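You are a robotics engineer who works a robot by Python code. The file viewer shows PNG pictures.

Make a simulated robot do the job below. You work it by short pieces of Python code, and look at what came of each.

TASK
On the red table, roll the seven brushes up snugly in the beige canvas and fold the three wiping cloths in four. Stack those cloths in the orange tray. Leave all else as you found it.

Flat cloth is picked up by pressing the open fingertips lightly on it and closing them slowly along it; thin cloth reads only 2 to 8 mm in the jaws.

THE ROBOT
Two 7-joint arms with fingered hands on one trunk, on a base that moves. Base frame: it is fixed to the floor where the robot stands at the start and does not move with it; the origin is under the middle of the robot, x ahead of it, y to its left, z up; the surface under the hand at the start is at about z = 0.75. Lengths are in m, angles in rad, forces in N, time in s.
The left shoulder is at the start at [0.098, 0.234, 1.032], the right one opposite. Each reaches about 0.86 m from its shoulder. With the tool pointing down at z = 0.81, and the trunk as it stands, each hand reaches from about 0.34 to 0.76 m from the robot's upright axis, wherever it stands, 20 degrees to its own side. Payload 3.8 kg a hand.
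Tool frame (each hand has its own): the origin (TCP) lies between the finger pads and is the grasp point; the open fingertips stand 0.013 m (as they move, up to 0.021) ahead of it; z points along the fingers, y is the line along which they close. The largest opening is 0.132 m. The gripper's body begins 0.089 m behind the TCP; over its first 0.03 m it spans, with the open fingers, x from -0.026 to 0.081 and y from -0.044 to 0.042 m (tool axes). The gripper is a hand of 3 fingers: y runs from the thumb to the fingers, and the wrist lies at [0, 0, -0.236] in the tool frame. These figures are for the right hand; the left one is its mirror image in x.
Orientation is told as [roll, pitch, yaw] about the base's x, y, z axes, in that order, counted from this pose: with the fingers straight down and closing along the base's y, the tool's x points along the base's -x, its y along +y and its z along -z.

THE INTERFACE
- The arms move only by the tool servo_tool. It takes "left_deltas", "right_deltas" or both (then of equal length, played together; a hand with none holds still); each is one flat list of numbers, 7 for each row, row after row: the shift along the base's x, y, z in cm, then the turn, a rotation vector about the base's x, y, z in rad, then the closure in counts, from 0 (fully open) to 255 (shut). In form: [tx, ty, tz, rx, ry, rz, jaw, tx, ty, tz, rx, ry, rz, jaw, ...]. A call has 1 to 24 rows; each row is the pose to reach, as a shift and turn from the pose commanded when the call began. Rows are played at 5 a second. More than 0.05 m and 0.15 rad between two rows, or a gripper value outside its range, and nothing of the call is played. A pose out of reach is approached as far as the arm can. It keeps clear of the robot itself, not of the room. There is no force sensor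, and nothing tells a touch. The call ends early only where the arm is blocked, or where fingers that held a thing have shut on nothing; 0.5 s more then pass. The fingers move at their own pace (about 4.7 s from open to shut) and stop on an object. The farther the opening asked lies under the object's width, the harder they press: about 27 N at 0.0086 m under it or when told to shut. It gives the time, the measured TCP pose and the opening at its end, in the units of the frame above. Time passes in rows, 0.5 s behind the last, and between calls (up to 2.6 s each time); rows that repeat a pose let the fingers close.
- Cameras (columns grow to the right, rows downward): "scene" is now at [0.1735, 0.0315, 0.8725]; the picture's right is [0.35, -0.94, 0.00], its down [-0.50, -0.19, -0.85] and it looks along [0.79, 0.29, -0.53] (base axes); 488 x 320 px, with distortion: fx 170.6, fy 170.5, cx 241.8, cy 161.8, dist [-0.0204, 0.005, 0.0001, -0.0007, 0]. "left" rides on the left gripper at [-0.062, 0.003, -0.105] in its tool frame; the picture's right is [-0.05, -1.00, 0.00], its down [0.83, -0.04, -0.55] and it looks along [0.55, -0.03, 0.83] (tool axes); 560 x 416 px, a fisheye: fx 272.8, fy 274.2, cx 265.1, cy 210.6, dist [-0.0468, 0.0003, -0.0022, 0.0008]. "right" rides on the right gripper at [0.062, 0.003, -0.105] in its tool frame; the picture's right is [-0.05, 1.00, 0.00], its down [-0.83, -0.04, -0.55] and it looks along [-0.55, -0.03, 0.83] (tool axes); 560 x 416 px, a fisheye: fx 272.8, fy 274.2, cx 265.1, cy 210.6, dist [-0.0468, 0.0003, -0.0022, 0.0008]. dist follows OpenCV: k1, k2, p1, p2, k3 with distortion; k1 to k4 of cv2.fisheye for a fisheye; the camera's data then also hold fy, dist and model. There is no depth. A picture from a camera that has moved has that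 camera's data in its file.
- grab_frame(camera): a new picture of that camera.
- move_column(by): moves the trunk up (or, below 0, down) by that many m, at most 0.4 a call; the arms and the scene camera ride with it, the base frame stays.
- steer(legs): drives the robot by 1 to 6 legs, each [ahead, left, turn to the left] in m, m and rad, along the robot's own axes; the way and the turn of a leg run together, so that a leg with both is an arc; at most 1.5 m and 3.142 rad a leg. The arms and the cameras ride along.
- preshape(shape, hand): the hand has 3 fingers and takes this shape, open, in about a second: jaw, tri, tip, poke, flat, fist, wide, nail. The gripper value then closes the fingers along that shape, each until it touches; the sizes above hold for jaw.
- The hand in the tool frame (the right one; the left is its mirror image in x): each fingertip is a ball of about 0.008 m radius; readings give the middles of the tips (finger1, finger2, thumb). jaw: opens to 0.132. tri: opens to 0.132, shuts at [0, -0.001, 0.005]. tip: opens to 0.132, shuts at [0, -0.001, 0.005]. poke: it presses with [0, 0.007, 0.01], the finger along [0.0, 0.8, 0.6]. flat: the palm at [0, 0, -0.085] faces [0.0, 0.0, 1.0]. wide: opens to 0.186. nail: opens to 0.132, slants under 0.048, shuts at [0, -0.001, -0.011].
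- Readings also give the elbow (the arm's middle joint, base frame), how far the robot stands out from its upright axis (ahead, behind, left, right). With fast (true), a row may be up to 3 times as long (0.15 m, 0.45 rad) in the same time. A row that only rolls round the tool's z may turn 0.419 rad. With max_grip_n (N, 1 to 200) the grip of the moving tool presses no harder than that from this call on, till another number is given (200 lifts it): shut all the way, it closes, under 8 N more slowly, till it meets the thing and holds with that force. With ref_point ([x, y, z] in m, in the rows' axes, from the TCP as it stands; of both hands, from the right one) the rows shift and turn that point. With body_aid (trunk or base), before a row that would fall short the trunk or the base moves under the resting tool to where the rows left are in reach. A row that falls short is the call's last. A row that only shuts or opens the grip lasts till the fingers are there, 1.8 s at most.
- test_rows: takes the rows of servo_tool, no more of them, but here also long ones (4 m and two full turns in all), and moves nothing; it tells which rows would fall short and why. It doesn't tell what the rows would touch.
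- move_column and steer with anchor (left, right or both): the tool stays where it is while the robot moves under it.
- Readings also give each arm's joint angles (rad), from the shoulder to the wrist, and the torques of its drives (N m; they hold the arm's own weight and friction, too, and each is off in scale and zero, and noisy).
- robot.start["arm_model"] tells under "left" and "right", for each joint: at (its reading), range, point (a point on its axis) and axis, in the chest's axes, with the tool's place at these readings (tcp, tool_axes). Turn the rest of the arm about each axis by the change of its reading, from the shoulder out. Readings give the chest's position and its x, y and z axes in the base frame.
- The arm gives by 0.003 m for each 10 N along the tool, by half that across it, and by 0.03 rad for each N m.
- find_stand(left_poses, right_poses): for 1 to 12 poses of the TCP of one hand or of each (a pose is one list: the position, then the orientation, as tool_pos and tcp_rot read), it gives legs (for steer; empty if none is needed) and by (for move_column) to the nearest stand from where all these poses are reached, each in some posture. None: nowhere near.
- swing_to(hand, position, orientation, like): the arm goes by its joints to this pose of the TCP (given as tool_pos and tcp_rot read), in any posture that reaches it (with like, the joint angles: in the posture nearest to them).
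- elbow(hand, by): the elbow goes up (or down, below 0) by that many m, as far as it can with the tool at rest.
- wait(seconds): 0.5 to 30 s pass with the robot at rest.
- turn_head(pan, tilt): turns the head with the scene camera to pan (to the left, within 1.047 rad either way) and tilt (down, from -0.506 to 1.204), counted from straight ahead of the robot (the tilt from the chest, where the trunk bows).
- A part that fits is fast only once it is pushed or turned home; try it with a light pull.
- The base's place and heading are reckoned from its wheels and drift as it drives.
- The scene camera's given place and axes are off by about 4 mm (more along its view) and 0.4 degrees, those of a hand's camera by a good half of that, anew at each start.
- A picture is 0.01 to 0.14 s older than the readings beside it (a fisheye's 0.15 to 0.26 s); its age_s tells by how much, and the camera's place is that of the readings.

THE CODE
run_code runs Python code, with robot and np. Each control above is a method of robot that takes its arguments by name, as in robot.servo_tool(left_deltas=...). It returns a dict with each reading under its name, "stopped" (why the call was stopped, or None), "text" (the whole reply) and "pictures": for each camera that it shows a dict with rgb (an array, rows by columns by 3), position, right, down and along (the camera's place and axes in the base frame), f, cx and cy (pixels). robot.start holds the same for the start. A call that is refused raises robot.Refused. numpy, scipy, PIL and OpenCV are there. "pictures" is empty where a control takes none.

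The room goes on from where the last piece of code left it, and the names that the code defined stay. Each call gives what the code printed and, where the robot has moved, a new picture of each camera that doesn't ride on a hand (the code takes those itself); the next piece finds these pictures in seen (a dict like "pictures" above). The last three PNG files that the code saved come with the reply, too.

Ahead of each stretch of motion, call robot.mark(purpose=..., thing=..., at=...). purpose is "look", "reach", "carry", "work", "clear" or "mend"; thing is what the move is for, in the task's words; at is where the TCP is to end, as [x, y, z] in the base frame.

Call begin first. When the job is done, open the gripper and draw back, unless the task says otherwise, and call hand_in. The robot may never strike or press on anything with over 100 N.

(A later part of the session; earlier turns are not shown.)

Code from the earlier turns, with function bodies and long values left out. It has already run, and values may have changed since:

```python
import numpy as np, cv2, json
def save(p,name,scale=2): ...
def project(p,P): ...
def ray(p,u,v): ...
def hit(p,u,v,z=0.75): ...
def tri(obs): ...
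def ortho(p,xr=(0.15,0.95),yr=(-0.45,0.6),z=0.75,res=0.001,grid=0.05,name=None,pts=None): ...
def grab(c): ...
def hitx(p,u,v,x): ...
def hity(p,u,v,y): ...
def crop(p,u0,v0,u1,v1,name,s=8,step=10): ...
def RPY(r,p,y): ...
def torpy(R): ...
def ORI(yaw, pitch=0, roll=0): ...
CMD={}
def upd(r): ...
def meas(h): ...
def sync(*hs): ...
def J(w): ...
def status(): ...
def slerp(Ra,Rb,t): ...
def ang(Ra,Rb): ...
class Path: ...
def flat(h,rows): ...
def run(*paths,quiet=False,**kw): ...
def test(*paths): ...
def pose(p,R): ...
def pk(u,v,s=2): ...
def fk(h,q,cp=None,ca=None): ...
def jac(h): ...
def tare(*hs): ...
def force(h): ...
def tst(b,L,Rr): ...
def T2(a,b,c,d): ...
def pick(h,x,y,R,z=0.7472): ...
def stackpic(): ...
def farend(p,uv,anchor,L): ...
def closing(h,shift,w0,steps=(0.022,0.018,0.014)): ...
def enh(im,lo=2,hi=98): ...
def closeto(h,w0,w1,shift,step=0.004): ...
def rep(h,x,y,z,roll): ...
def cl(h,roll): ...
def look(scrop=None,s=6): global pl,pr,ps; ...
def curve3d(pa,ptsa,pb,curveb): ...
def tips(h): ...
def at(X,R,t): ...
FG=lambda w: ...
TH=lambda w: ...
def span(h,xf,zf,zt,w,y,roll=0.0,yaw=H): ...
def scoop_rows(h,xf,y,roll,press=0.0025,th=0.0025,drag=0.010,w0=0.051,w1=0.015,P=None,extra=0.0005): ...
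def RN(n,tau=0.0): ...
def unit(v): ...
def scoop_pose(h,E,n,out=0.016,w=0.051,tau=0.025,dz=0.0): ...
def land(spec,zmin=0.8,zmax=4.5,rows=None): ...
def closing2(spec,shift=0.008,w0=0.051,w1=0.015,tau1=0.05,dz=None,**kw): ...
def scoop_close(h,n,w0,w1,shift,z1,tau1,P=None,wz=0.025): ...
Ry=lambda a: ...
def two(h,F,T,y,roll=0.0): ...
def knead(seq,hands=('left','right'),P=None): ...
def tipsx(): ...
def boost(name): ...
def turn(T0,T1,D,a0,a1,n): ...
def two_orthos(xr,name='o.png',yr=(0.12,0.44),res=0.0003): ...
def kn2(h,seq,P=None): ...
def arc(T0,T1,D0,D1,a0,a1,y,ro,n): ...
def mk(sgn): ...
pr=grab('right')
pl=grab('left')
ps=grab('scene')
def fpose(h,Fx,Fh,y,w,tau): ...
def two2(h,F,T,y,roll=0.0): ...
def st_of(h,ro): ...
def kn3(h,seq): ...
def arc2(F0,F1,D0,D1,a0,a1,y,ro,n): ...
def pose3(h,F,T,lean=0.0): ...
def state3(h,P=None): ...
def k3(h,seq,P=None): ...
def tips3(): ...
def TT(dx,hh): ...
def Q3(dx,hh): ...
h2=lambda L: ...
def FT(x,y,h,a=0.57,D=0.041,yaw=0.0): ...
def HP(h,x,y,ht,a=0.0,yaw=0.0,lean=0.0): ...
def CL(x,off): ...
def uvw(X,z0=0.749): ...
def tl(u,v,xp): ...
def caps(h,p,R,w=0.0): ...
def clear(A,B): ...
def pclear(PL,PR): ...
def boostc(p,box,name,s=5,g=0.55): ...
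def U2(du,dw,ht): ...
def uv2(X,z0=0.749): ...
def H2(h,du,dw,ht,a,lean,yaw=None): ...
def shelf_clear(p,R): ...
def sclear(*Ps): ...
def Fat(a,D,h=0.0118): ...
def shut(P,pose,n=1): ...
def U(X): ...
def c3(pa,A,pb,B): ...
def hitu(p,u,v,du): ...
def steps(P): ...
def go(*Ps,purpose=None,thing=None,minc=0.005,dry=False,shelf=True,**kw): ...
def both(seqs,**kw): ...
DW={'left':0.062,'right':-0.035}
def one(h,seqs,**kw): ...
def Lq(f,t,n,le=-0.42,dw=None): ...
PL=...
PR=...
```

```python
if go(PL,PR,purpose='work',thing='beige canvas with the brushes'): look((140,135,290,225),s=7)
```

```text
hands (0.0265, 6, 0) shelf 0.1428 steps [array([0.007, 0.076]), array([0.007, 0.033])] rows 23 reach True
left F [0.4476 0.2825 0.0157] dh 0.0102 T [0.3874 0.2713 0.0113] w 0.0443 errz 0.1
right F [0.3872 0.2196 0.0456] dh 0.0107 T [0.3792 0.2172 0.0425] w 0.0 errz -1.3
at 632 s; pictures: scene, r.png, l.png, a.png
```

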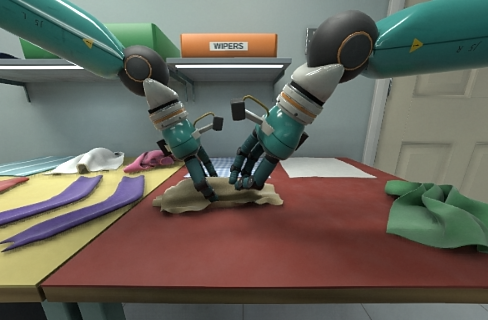

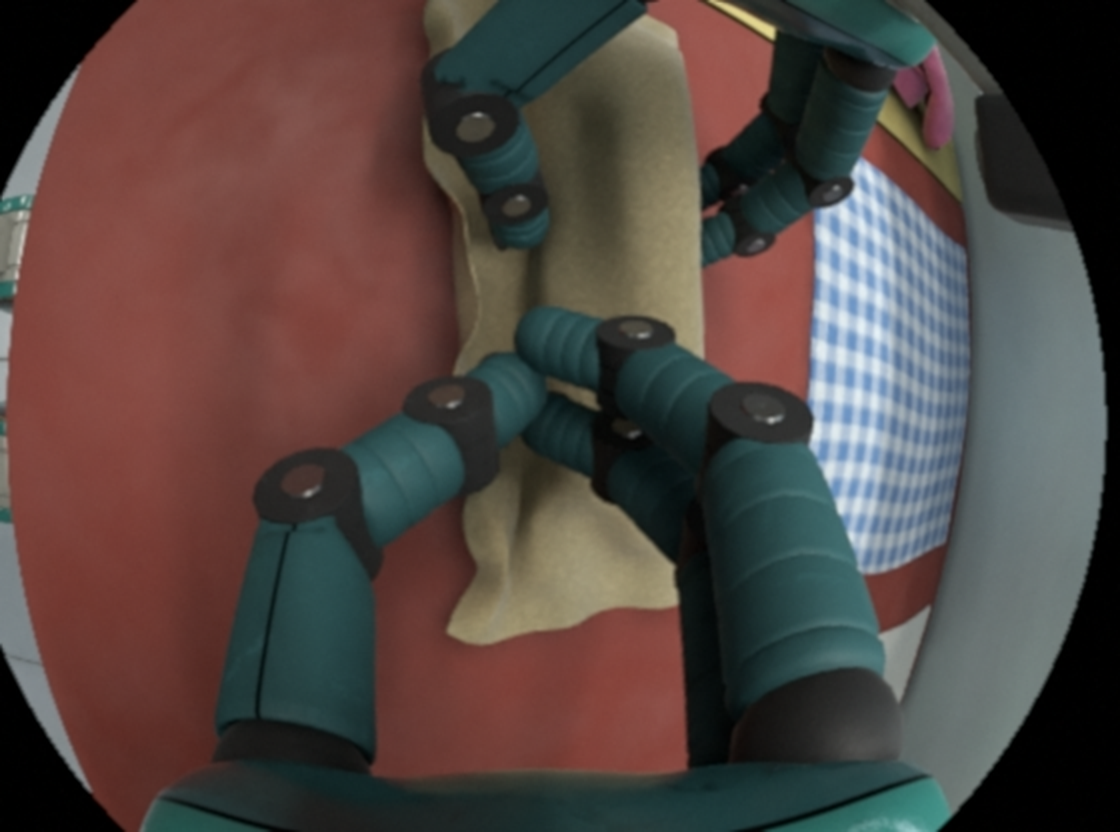

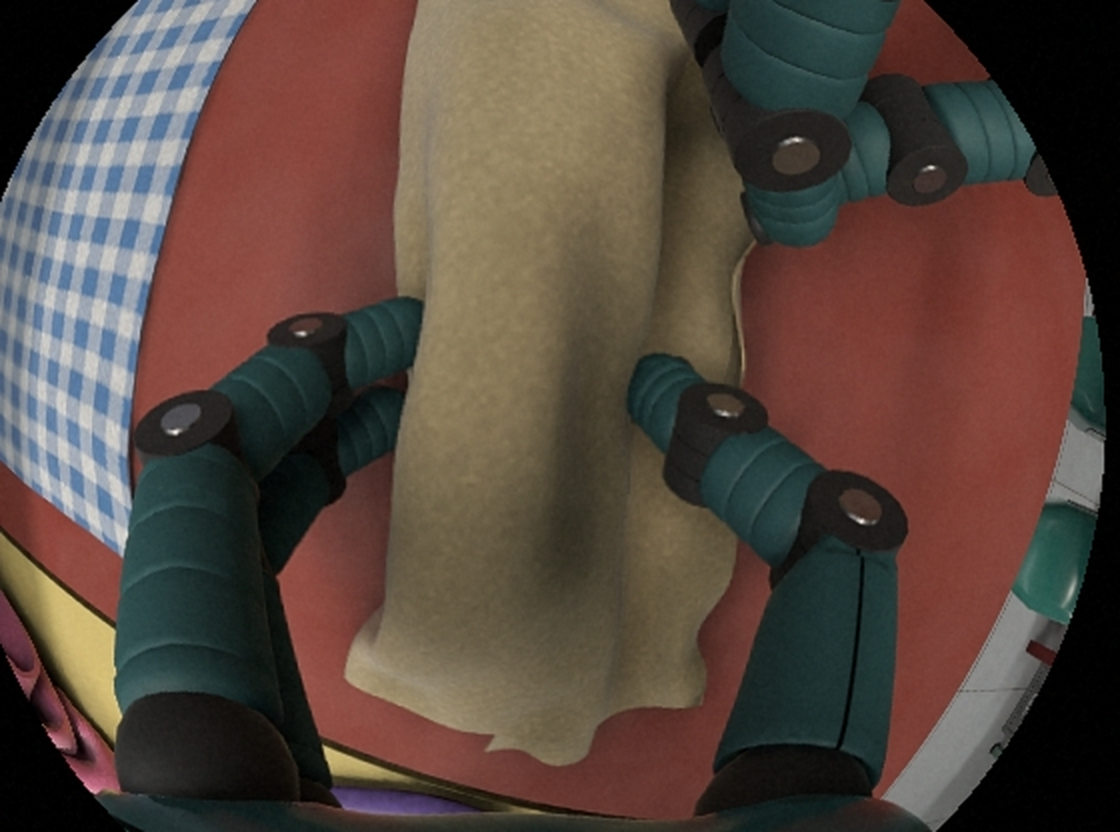

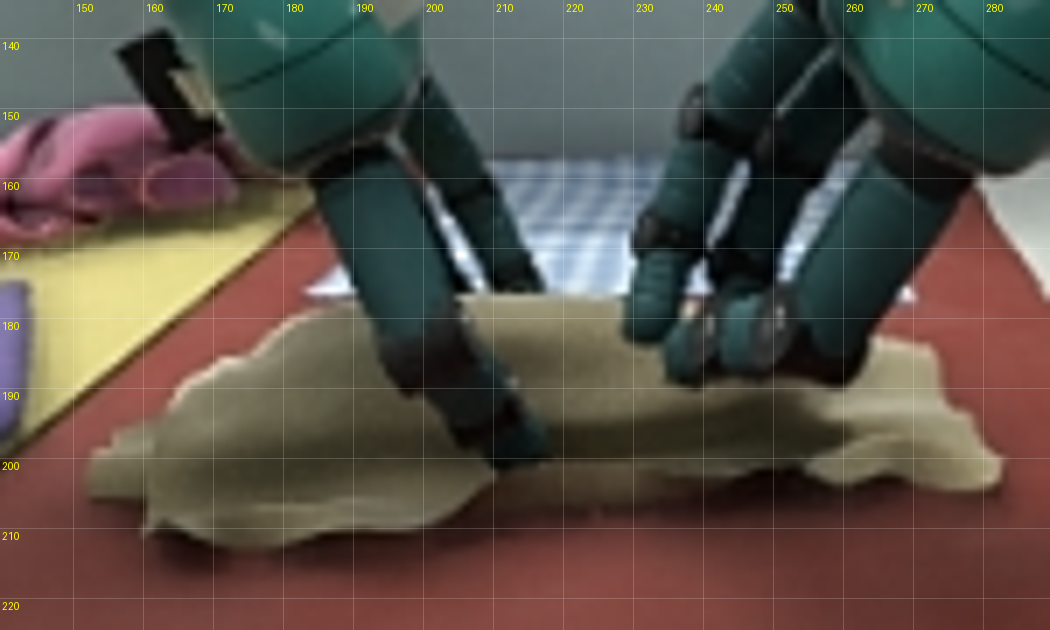

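```python
PR=Path('right')
shut(PR,H2('right',-0.075,-0.013,0.024,-0.35,0.42),2); shut(PR,H2('right',-0.074,-0.012,0.0112,-0.35,0.42),3)
shut(PR,H2('right',-0.102,-0.010,0.0112,-0.35,0.42),8)
PL=k3('left',[Lq((-0.008,0.016),(-0.061,0.0115),2),Lq((0.003,0.0165),(-0.062,0.0125),3)])
if go(PR,PL,purpose='work',thing='beige canvas with the brushes',minc=0.004): look((140,135,290,225),s=7)
```

```text
hands (0.0084, 6, 0) shelf 0.1677 steps [array([0.012, 0.   ]), array([0.002, 0.011])] rows 13 reach True
left F [0.4524 0.2838 0.0166] dh 0.0097 T [0.3888 0.2721 0.0112] w 0.0484 errz -0.6
right F [0.3616 0.2291 0.0124] dh 0.0104 T [0.3526 0.2273 0.0109] w 0.0 errz -0.4
at 638 s; pictures: scene, r.png, l.png, a.png
```

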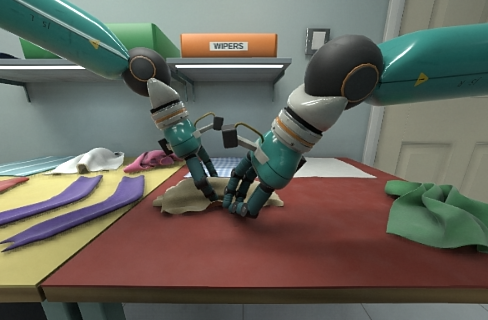

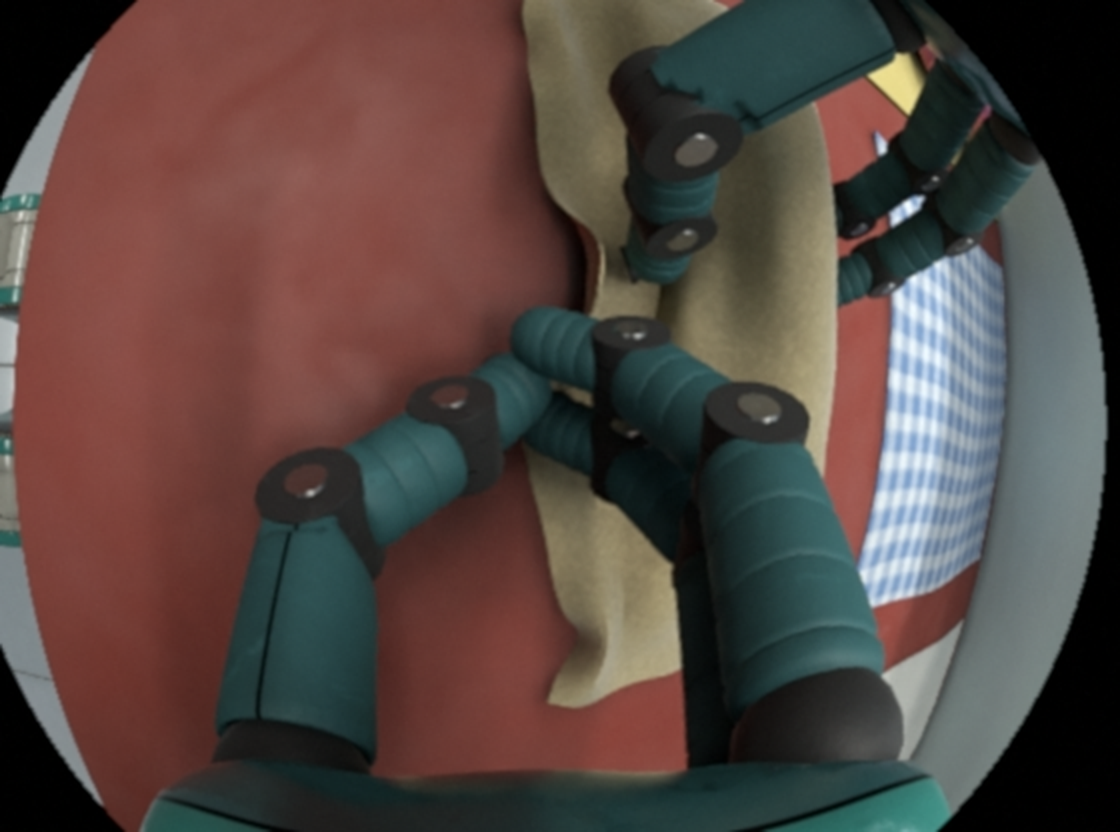

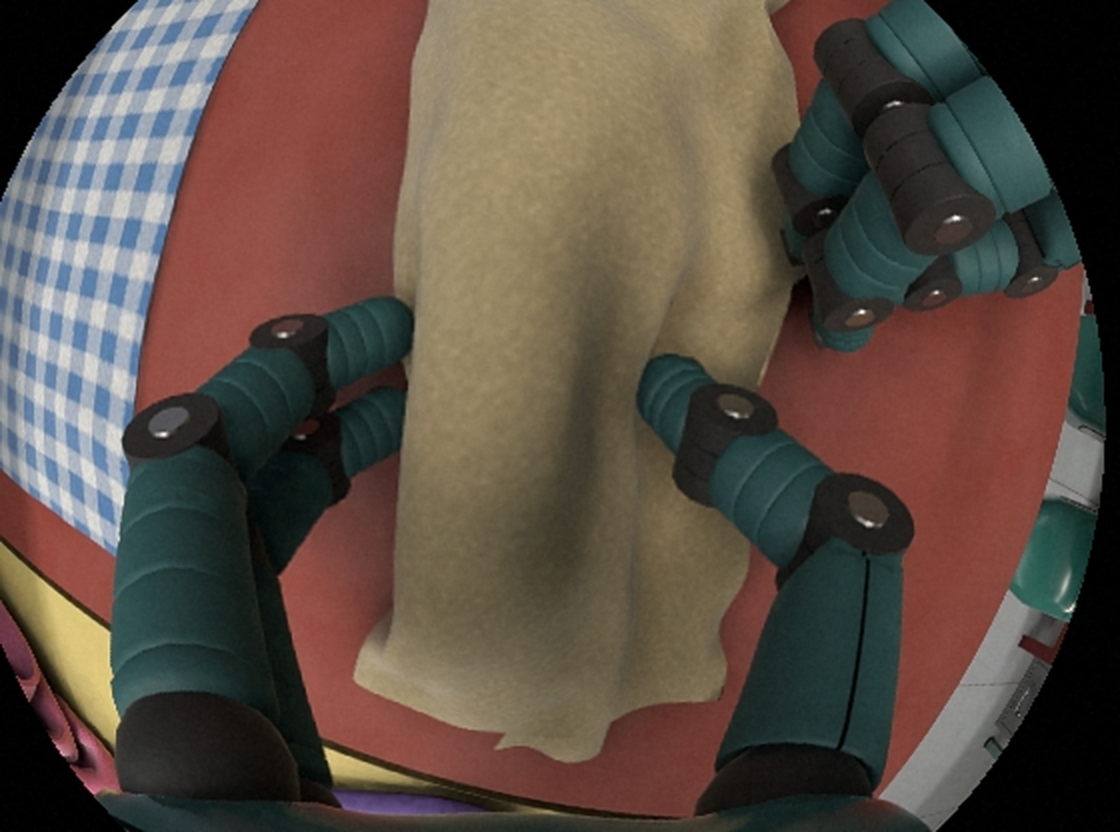

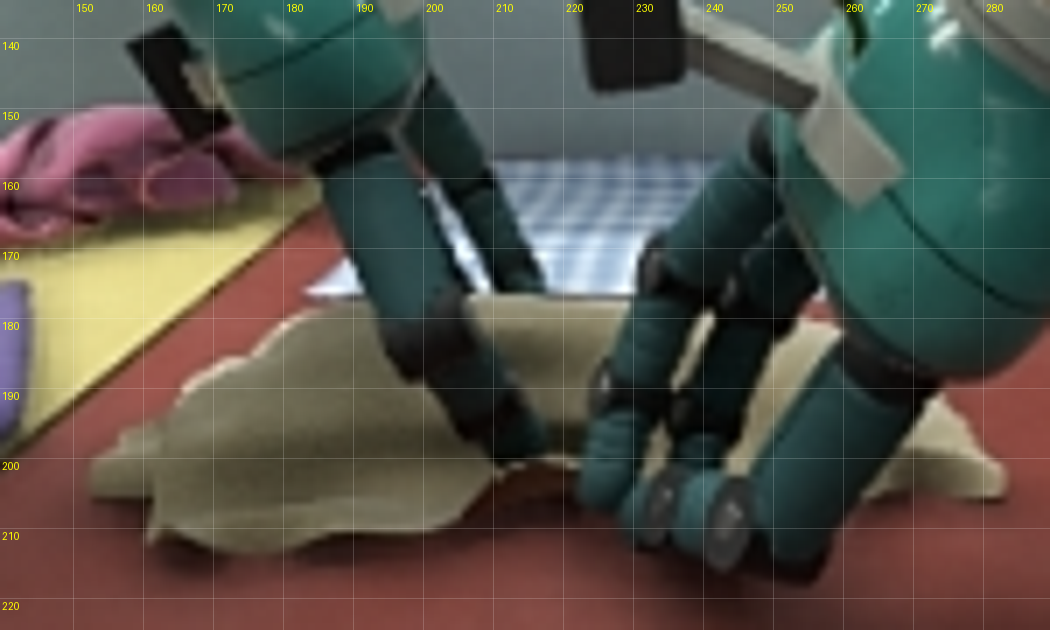

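```python
PR=Path('right')
shut(PR,H2('right',-0.098,-0.010,0.026,-0.35,0.42),2); shut(PR,H2('right',-0.076,-0.011,0.026,-0.35,0.42),2); shut(PR,H2('right',-0.075,-0.010,0.0092,-0.35,0.42),3)
shut(PR,H2('right',-0.103,-0.010,0.0092,-0.35,0.42),8)
PL=k3('left',[Lq((0.003,0.0165),(-0.066,0.0150),2),Lq((0.004,0.0165),(-0.065,0.021),2)])
if go(PR,PL,purpose='work',thing='beige canvas with the brushes',minc=0.003): look((140,135,290,225),s=7)
```

```text
hands (0.0055, 6, 0) shelf 0.141 steps [array([0.011, 0.   ]), array([0.002, 0.043])] rows 15 reach True
left F [0.4548 0.284  0.0163] dh 0.0104 T [0.3873 0.2716 0.02  ] w 0.0511 errz -0.3
right F [0.3617 0.2298 0.0122] dh 0.0104 T [0.3538 0.2274 0.0115] w 0.0 errz 1.4
at 644 s; pictures: scene, r.png, l.png, a.png
```

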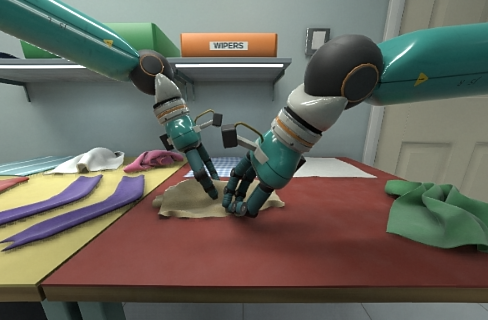

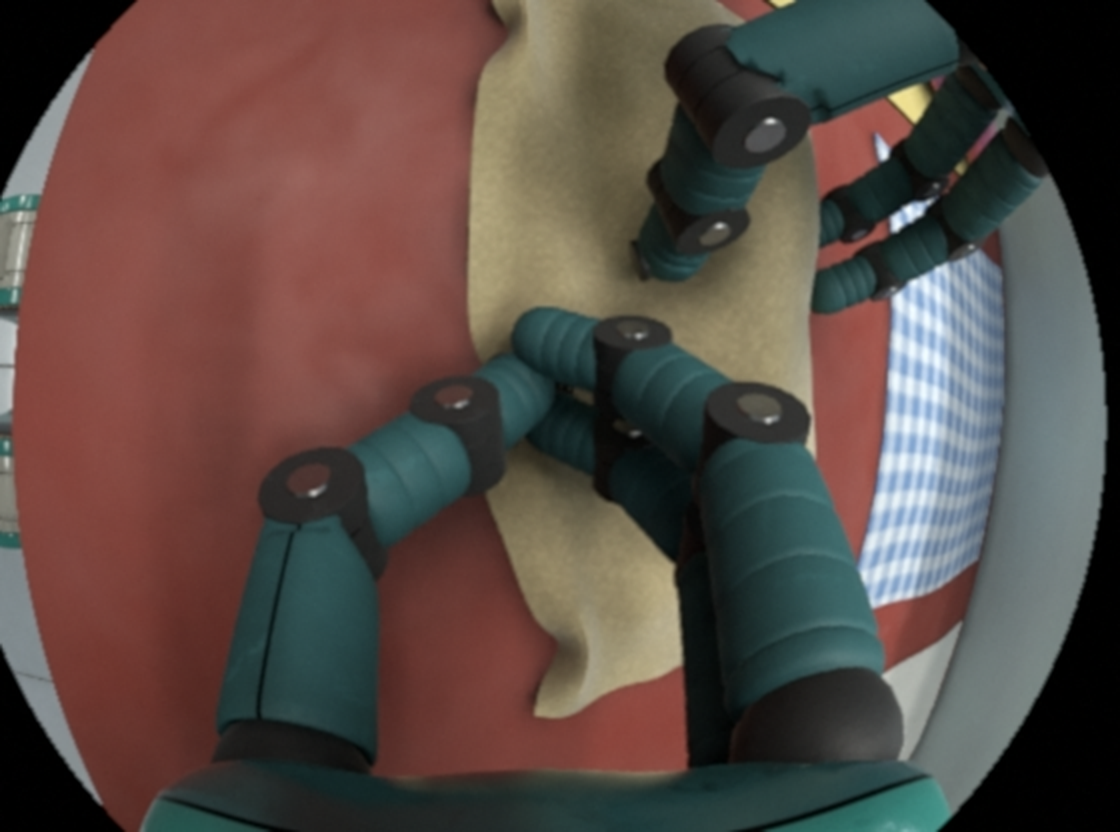

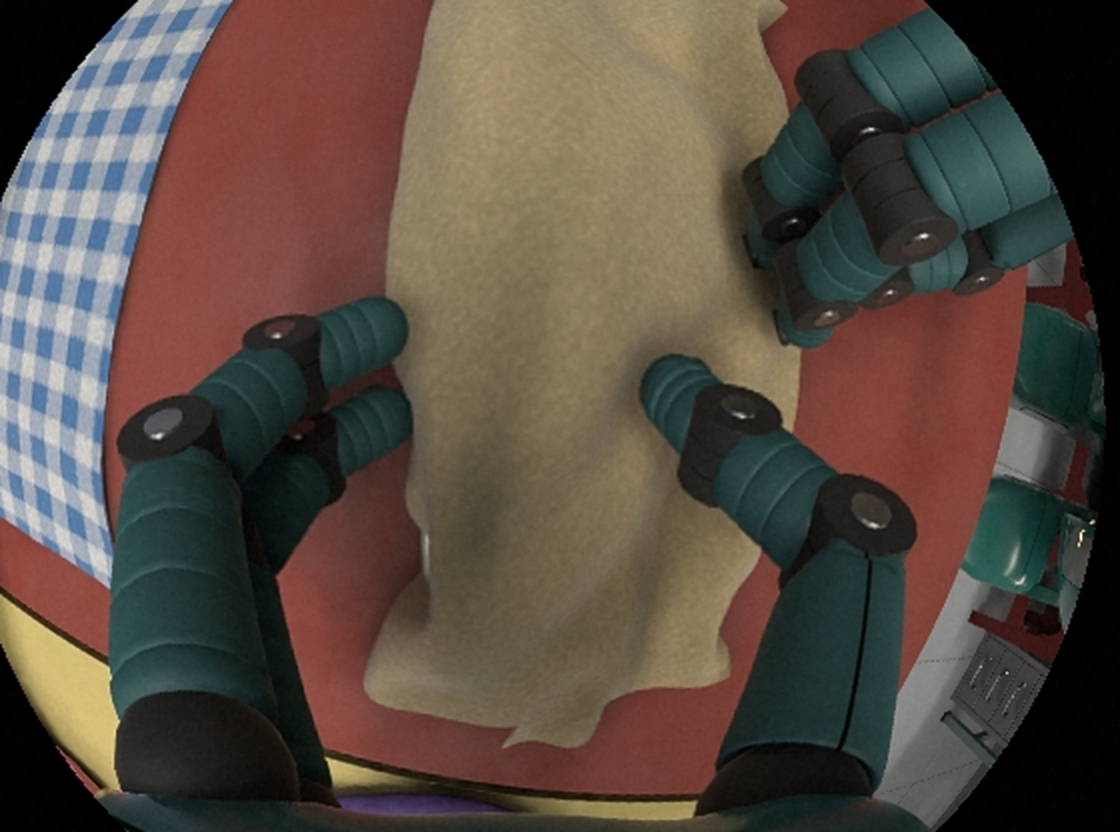

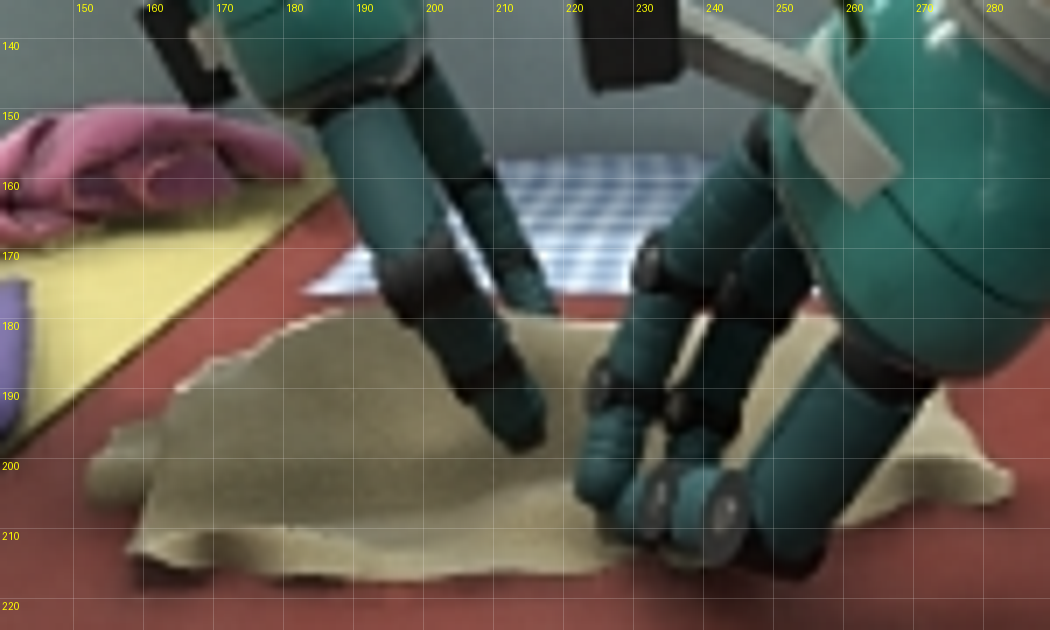

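```python
crop(pl,175,215,275,365,'c1.png',s=8); crop(pr,340,0,450,170,'c2.png',s=6)
print([U(hit(pl,*q,z)) for z in (0.757,0.767,0.777) for q in h2([(425,535),(426,575)])])
print('front',[U(hit(pl,*q,0.762)) for q in h2([(430,10),(405,120),(387,270),(407,480),(395,610),(366,690)])])
print('tail',[U(hit(pl,*q,0.753)) for q in h2([(765,30),(800,380),(758,550),(722,630),(728,680)])],[U(hit(pr,*q,0.753)) for q in h2([(470,300),(490,510),(530,610),(537,712)])])
```

```text
[[-0.004, 0.067, 0.008], [-0.004, 0.079, 0.008], [-0.005, 0.063, 0.018], [-0.005, 0.074, 0.018], [-0.006, 0.059, 0.028], [-0.007, 0.069, 0.028]]
front [[0.003, -0.075, 0.013], [0.005, -0.039, 0.013], [0.006, -0.0, 0.013], [-0.0, 0.05, 0.013], [0.004, 0.087, 0.013], [0.015, 0.117, 0.013]]
tail [[-0.099, -0.093, 0.004], [-0.108, 0.021, 0.004], [-0.102, 0.073, 0.004], [-0.095, 0.1, 0.004], [-0.103, 0.122, 0.004]] [[-0.111, 0.008, 0.004], [-0.111, -0.043, 0.004], [-0.103, -0.074, 0.004], [-0.104, -0.111, 0.004]]
at 644 s; pictures: c1.png, c2.png
```

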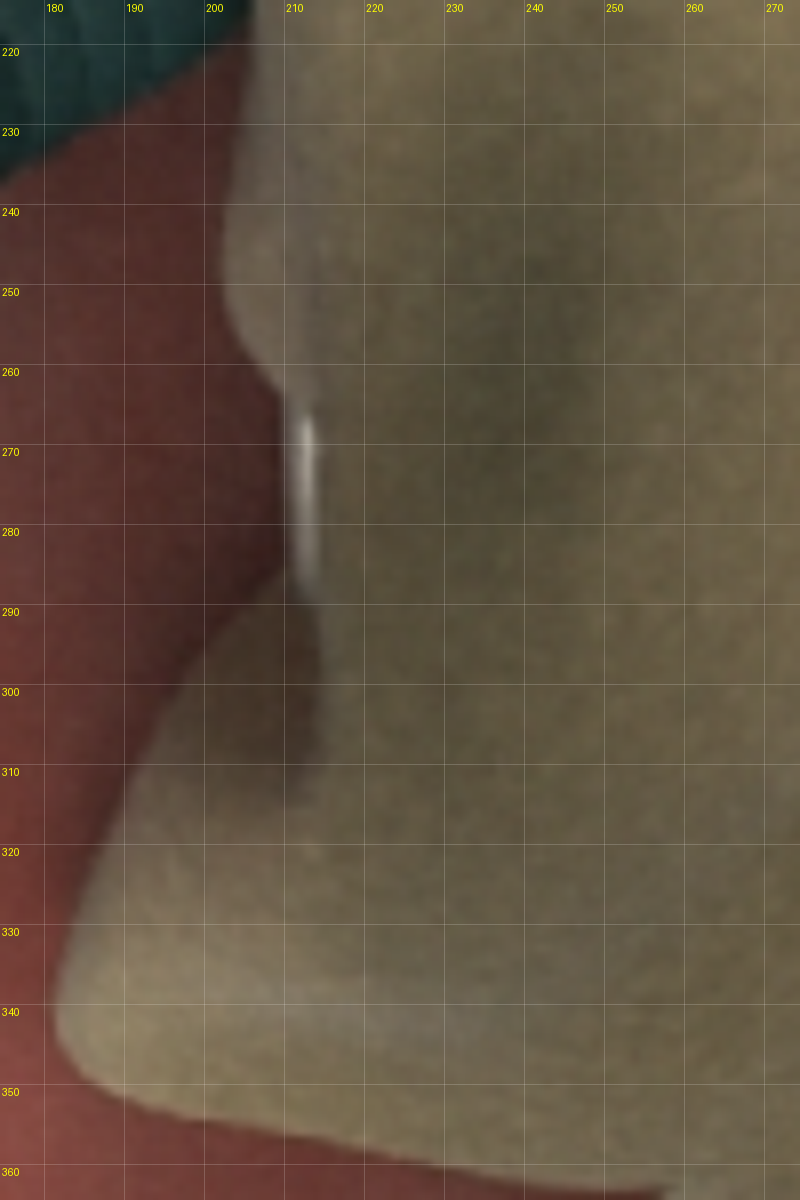

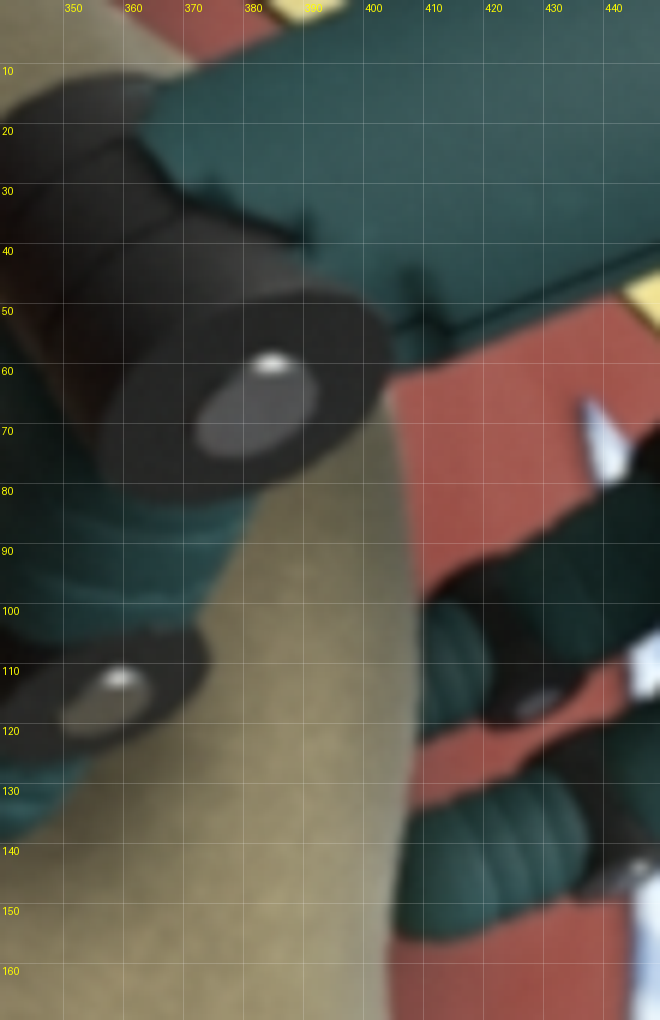

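```python
PL=k3('left',[Lq((0.003,0.0155),(-0.065,0.0150),3)])
ok=go(PL,purpose='work',thing='beige canvas with the brushes',minc=0.003)
e=(meas('left')[0]-CMD['left'][0])[2]*1000
if ok and e<0.9:
    PL=k3('left',[Lq((0.002,0.0145),(-0.063,0.0115),2),Lq((-0.003,0.0145),(-0.058,0.0115),3)]); PL.hold(1)
    go(PL,minc=0.003)
look((140,135,290,225),s=7)
```

```text
hands (0.017, 6, 0) shelf 0.1463 steps [array([0.001, 0.025])] rows 3 reach True
left F [0.4548 0.2836 0.0156] dh 0.0106 T [0.3871 0.2714 0.0145] w 0.0513 errz 0.1
right F [0.3615 0.2298 0.0122] dh 0.0104 T [0.3536 0.2273 0.0115] w 0.0 errz 1.4
hands (0.0172, 6, 0) shelf 0.1615 steps [array([0.001, 0.02 ])] rows 6 reach True
left F [0.4516 0.284  0.0162] dh 0.0102 T [0.3904 0.2721 0.0125] w 0.0479 errz 0.6
right F [0.3614 0.2296 0.0122] dh 0.0104 T [0.3535 0.2272 0.0115] w 0.0 errz 1.4
at 646 s; pictures: scene, r.png, l.png, a.png
```

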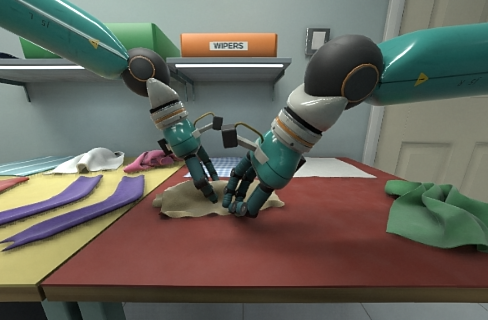

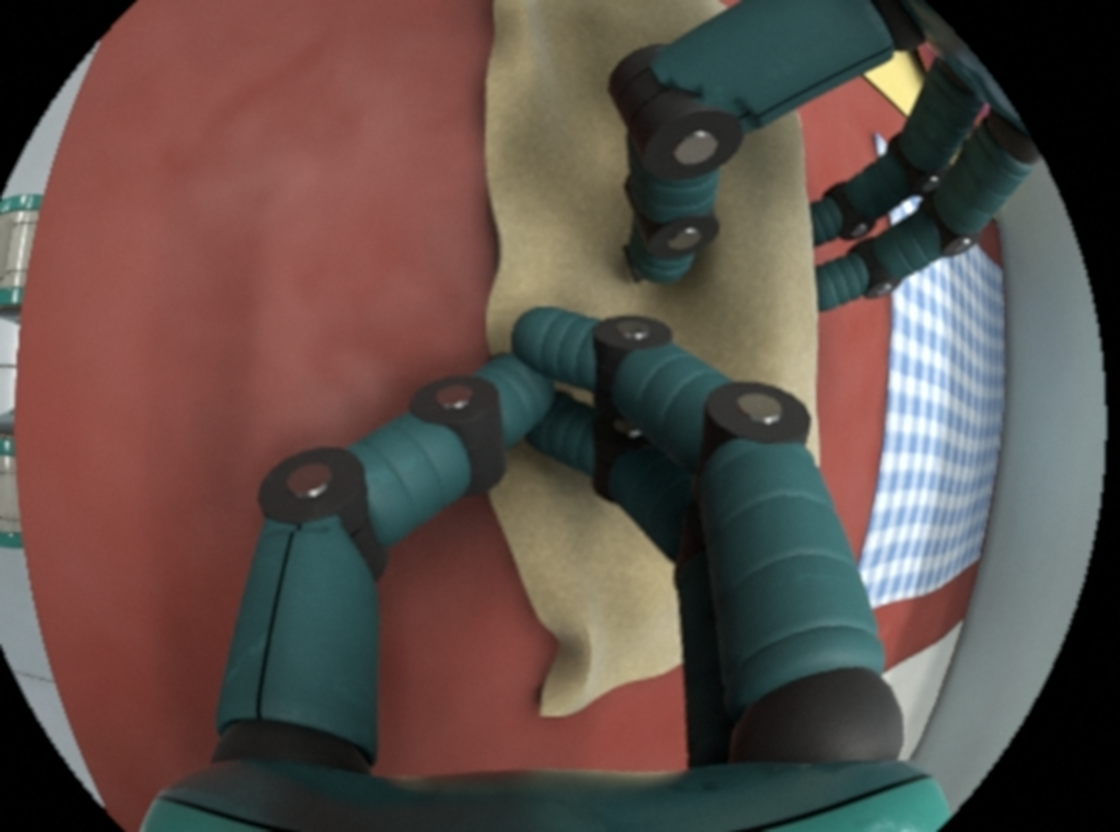

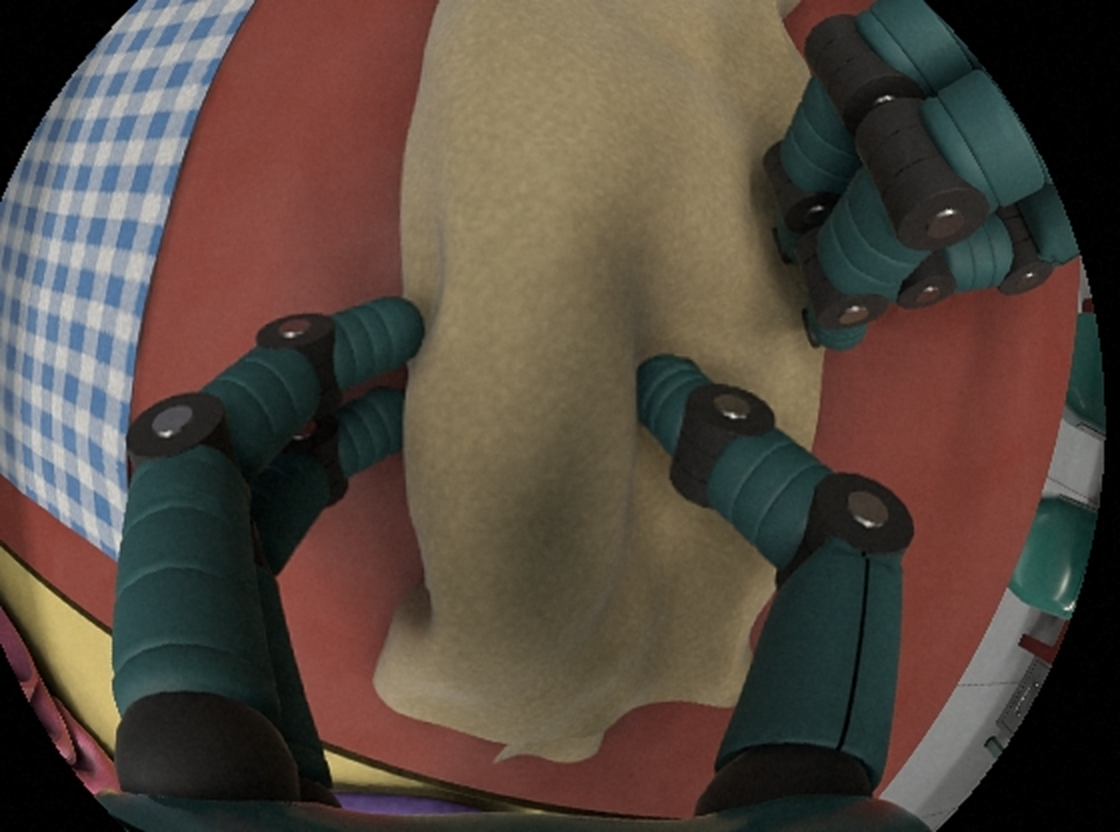

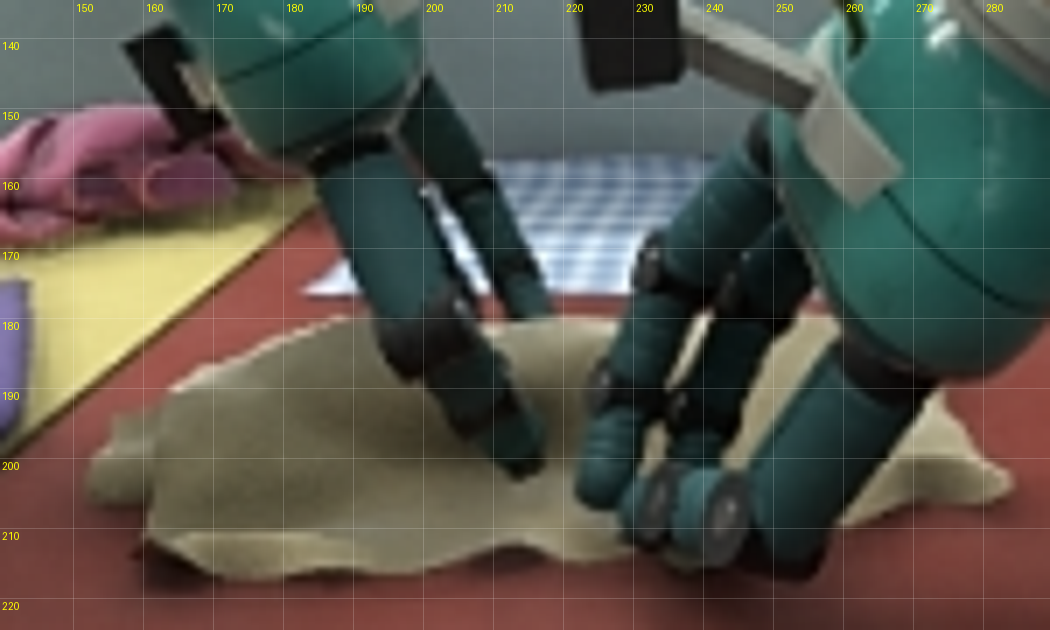

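```python
DW['right']=-0.052
def Rq(f,t,n,le=0.42,dw=None):
    dw=DW['right'] if dw is None else dw
    return (U2(f[0],dw,f[1]),U2(t[0],dw,t[1]),le,n)
PR=Path('right'); shut(PR,H2('right',-0.101,-0.016,0.030,-0.30,0.42),2)
k3('right',[Rq((-0.075,0.058),(-0.105,0.051),3,0.44,-0.040),Rq((-0.020,0.062),(-0.083,0.057),6,0.48,-0.054),Rq((0.016,0.044),(-0.066,0.042),4,0.45),Rq((0.017,0.020),(-0.065,0.020),3,0.43),Rq((0.016,0.0145),(-0.065,0.0150),2,0.43)],PR)
ok=go(PR,purpose='reach',thing='beige canvas with the brushes')
if ok: look((140,135,290,225),s=7)
```

```text
hands (0.0148, 11, 11) shelf 0.0954 steps [array([0.012, 0.062])] rows 20 reach True
left F [0.4517 0.2844 0.0155] dh 0.0092 T [0.3906 0.2722 0.0123] w 0.0472 errz 0.4
right F [0.4798 0.2088 0.0136] dh 0.0111 T [0.3999 0.1936 0.0144] w 0.0641 errz -1.1
at 650 s; pictures: scene, r.png, l.png, a.png
```

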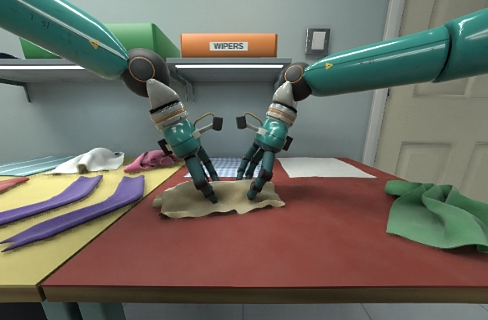

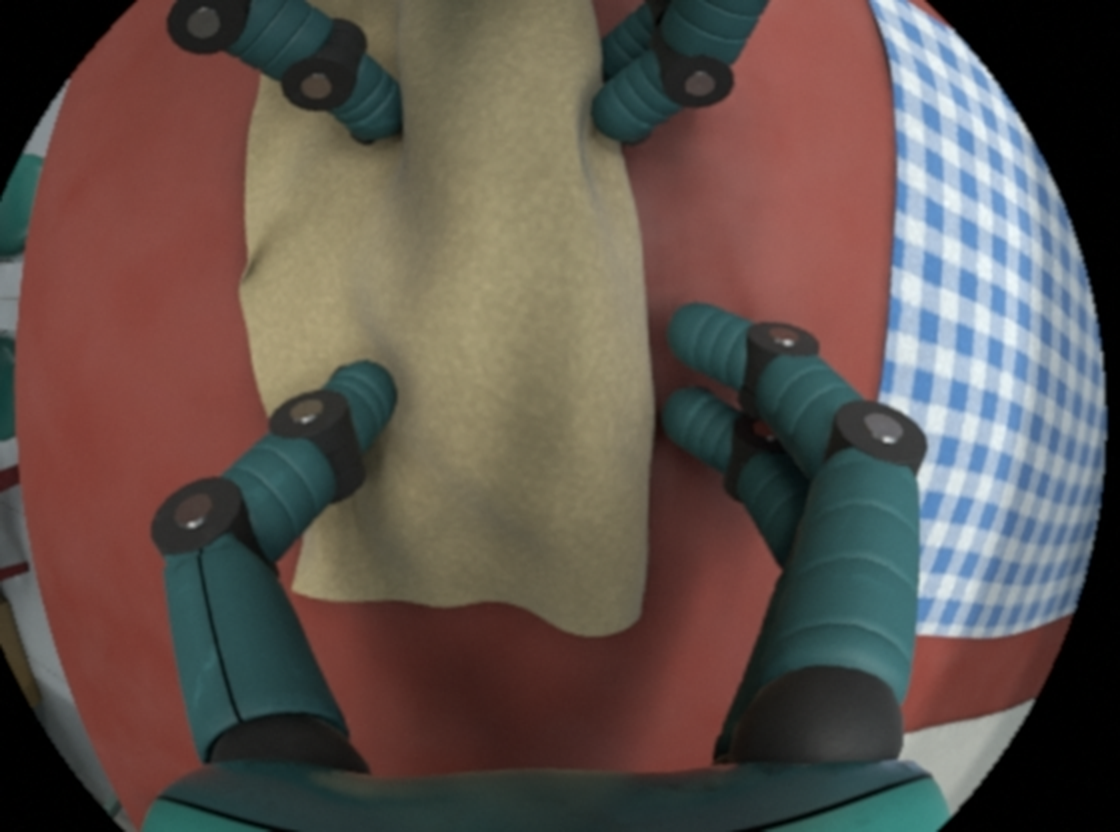

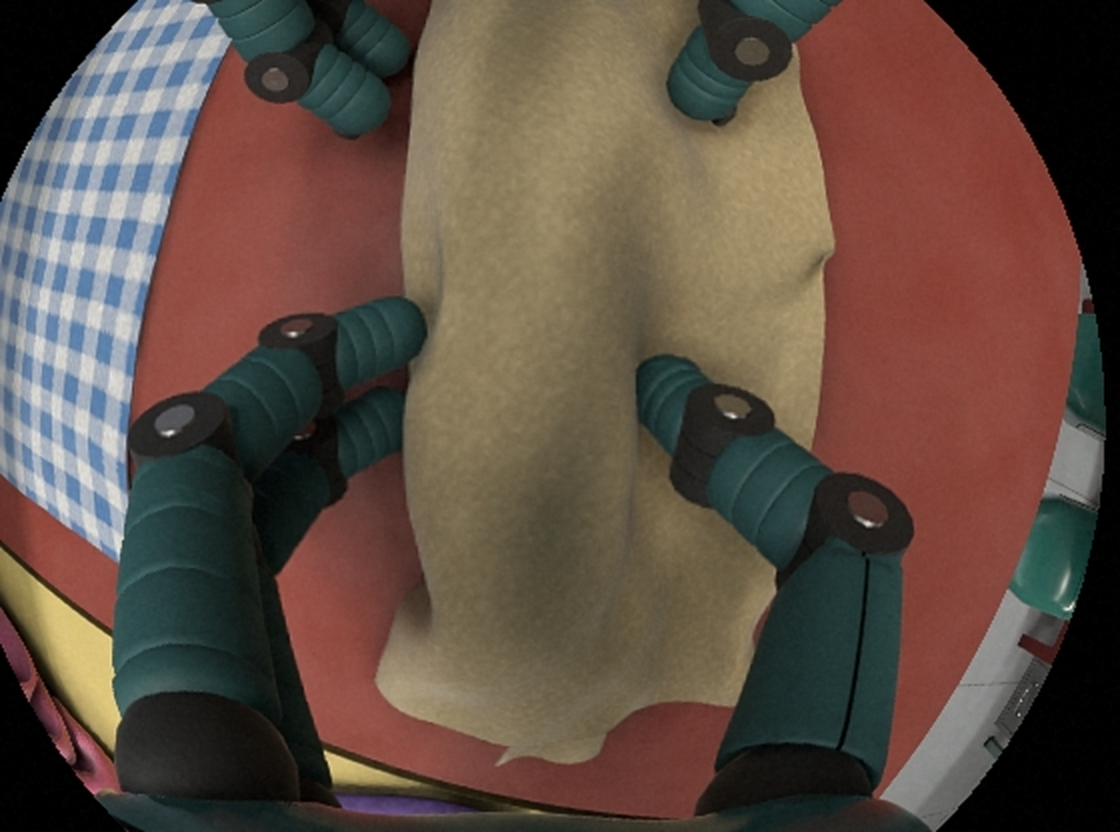

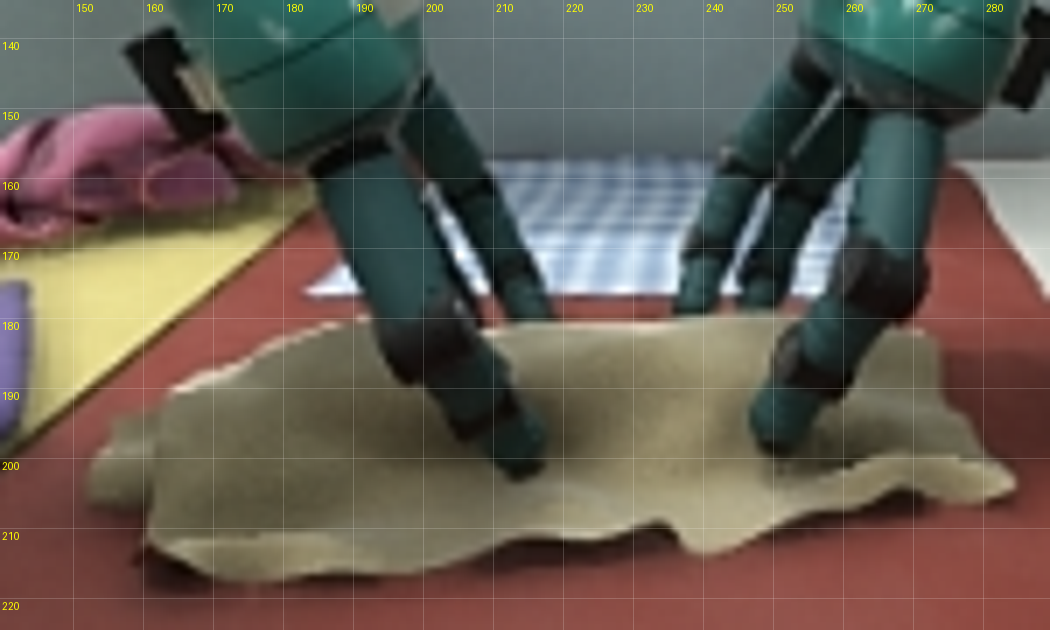

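```python
PR=k3('right',[Rq((0.009,0.0145),(-0.064,0.0125),2,0.43),Rq((0.000,0.0145),(-0.060,0.0125),3,0.43),Rq((-0.007,0.0145),(-0.053,0.0125),4,0.43)]); PR.hold(3)
PL=k3('left',[Lq((-0.007,0.0145),(-0.053,0.0115),5)])
ok=go(PR,PL,purpose='reach',thing='beige canvas with the brushes')
if ok:
    Ps=[]
    for h in ('right','left'):
        P=Path(h); P.to(P.p+[0,0,0.006],P.R,n=2); P.to(P.p+[0,0,0.016],P.R,n=3); Ps.append(P)
    go(*Ps,purpose='work',thing='beige canvas with the brushes')
look((140,135,290,225),s=7)
```

```text
hands (0.0127, 11, 11) shelf 0.104 steps [array([0.002, 0.019]), array([0.   , 0.004])] rows 12 reach True
left F [0.4508 0.283  0.0157] dh 0.01 T [0.3909 0.2724 0.0116] w 0.0459 errz 0.1
right F [0.465  0.2057 0.014 ] dh 0.0105 T [0.4072 0.1944 0.0114] w 0.0423 errz -0.4
hands (0.0127, 11, 11) shelf 0.1098 steps [array([0.005, 0.   ]), array([0.005, 0.   ])] rows 5 reach True
STOPPED stopped in row 5 (right hand): the held thing left the tool; the commanded pose is now the measured one
time: 654.5
left_tool_pos: [0.4212, 0.2802, 0.7862]
left_tcp_rot: [0.1, -0.417, -1.412]
left_width: 0.0268
left_shape: jaw
left_fingertips: [[-0.0126, 0.0203, 0.0041], [0.0124, 0.0185, 0.004], [-0.0002, -0.0188, 0.0024]]
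left_joint angles: [2.264, 1.131, -1.873, 1.963, -1.464, 0.696, -1.712]
left_joint torques: [13.61, 1.8, 6.82, -1.05, -0.07, -0.39, -0.03]
left_elbow: [0.264, 0.615, 1.126]
right_tool_pos: [0.4354, 0.199, 0.7891]
right_tcp_rot: [0.075, 0.425, -1.361]
right_width: 0.0292
right_shape: jaw
right_fingertips: [[0.0117, 0.0223, 0.0055], [-0.0117, 0.0222, 0.0049], [-0.0005, -0.0226, 0.0036]]
right_joint angles: [1.894, 0.962, -1.319, 1.689, -1.391, 1.1, -2.239]
right_joint torques: [13.91, 3.33, 6.65, -0.67, -0.03, -0.48, -0.25]
right_elbow: [0.2919, -0.159, 1.03]
left joints allow a turn about the tool's z of: [1.222, -5.236]
right joints allow a turn about the tool's z of: [6.109, -0.698]
trunk travel left (down, up): [-0.335, 0.146]
robot x, y, heading: [-0.0994, 0.2149, 0.002]
stands out: [0.6, 0.28, 0.47, 0.44]
chest position: [-0.0477, 0.215, 1.0349]
chest axes: [[0.8643, 0.0016, -0.503], [-0.0018, 1.0, 0.0], [0.503, 0.0009, 0.8643]]
head pan, tilt: [-0.002, 0.25]
stopped in row 5 (right hand): the held thing left the tool; the commanded pose is now the measured one
Traceback (most recent call last):
  File "code319", line 8, in <module>
    go(*Ps,purpose='work',thing='beige canvas with the brushes')
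    ~~^^^^^^^^^^^^^^^^^^^^^^^^^^^^^^^^^^^^^^^^^^^^^^^^^^^^^^^^^^
  File "code295", line 19, in go
    run(*Ps,quiet=True,**kw); tips3(); return True
    ~~~^^^^^^^^^^^^^^^^^^^^^
  File "code6", line 58, in run
    raise RuntimeError('stopped')
RuntimeError: stopped
at 655 s; pictures: scene
```

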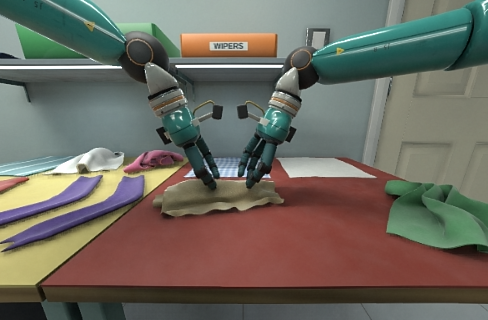

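```python
tips3(); look((140,135,290,225),s=7)
```

```text
left F [0.4408 0.2824 0.0368] dh 0.0102 T [0.4033 0.2754 0.0349] w 0.0268 errz 0.0
right F [0.4572 0.2052 0.0354] dh 0.0091 T [0.4133 0.196  0.0336] w 0.0292 errz 0.0
at 655 s; pictures: r.png, l.png, a.png
```

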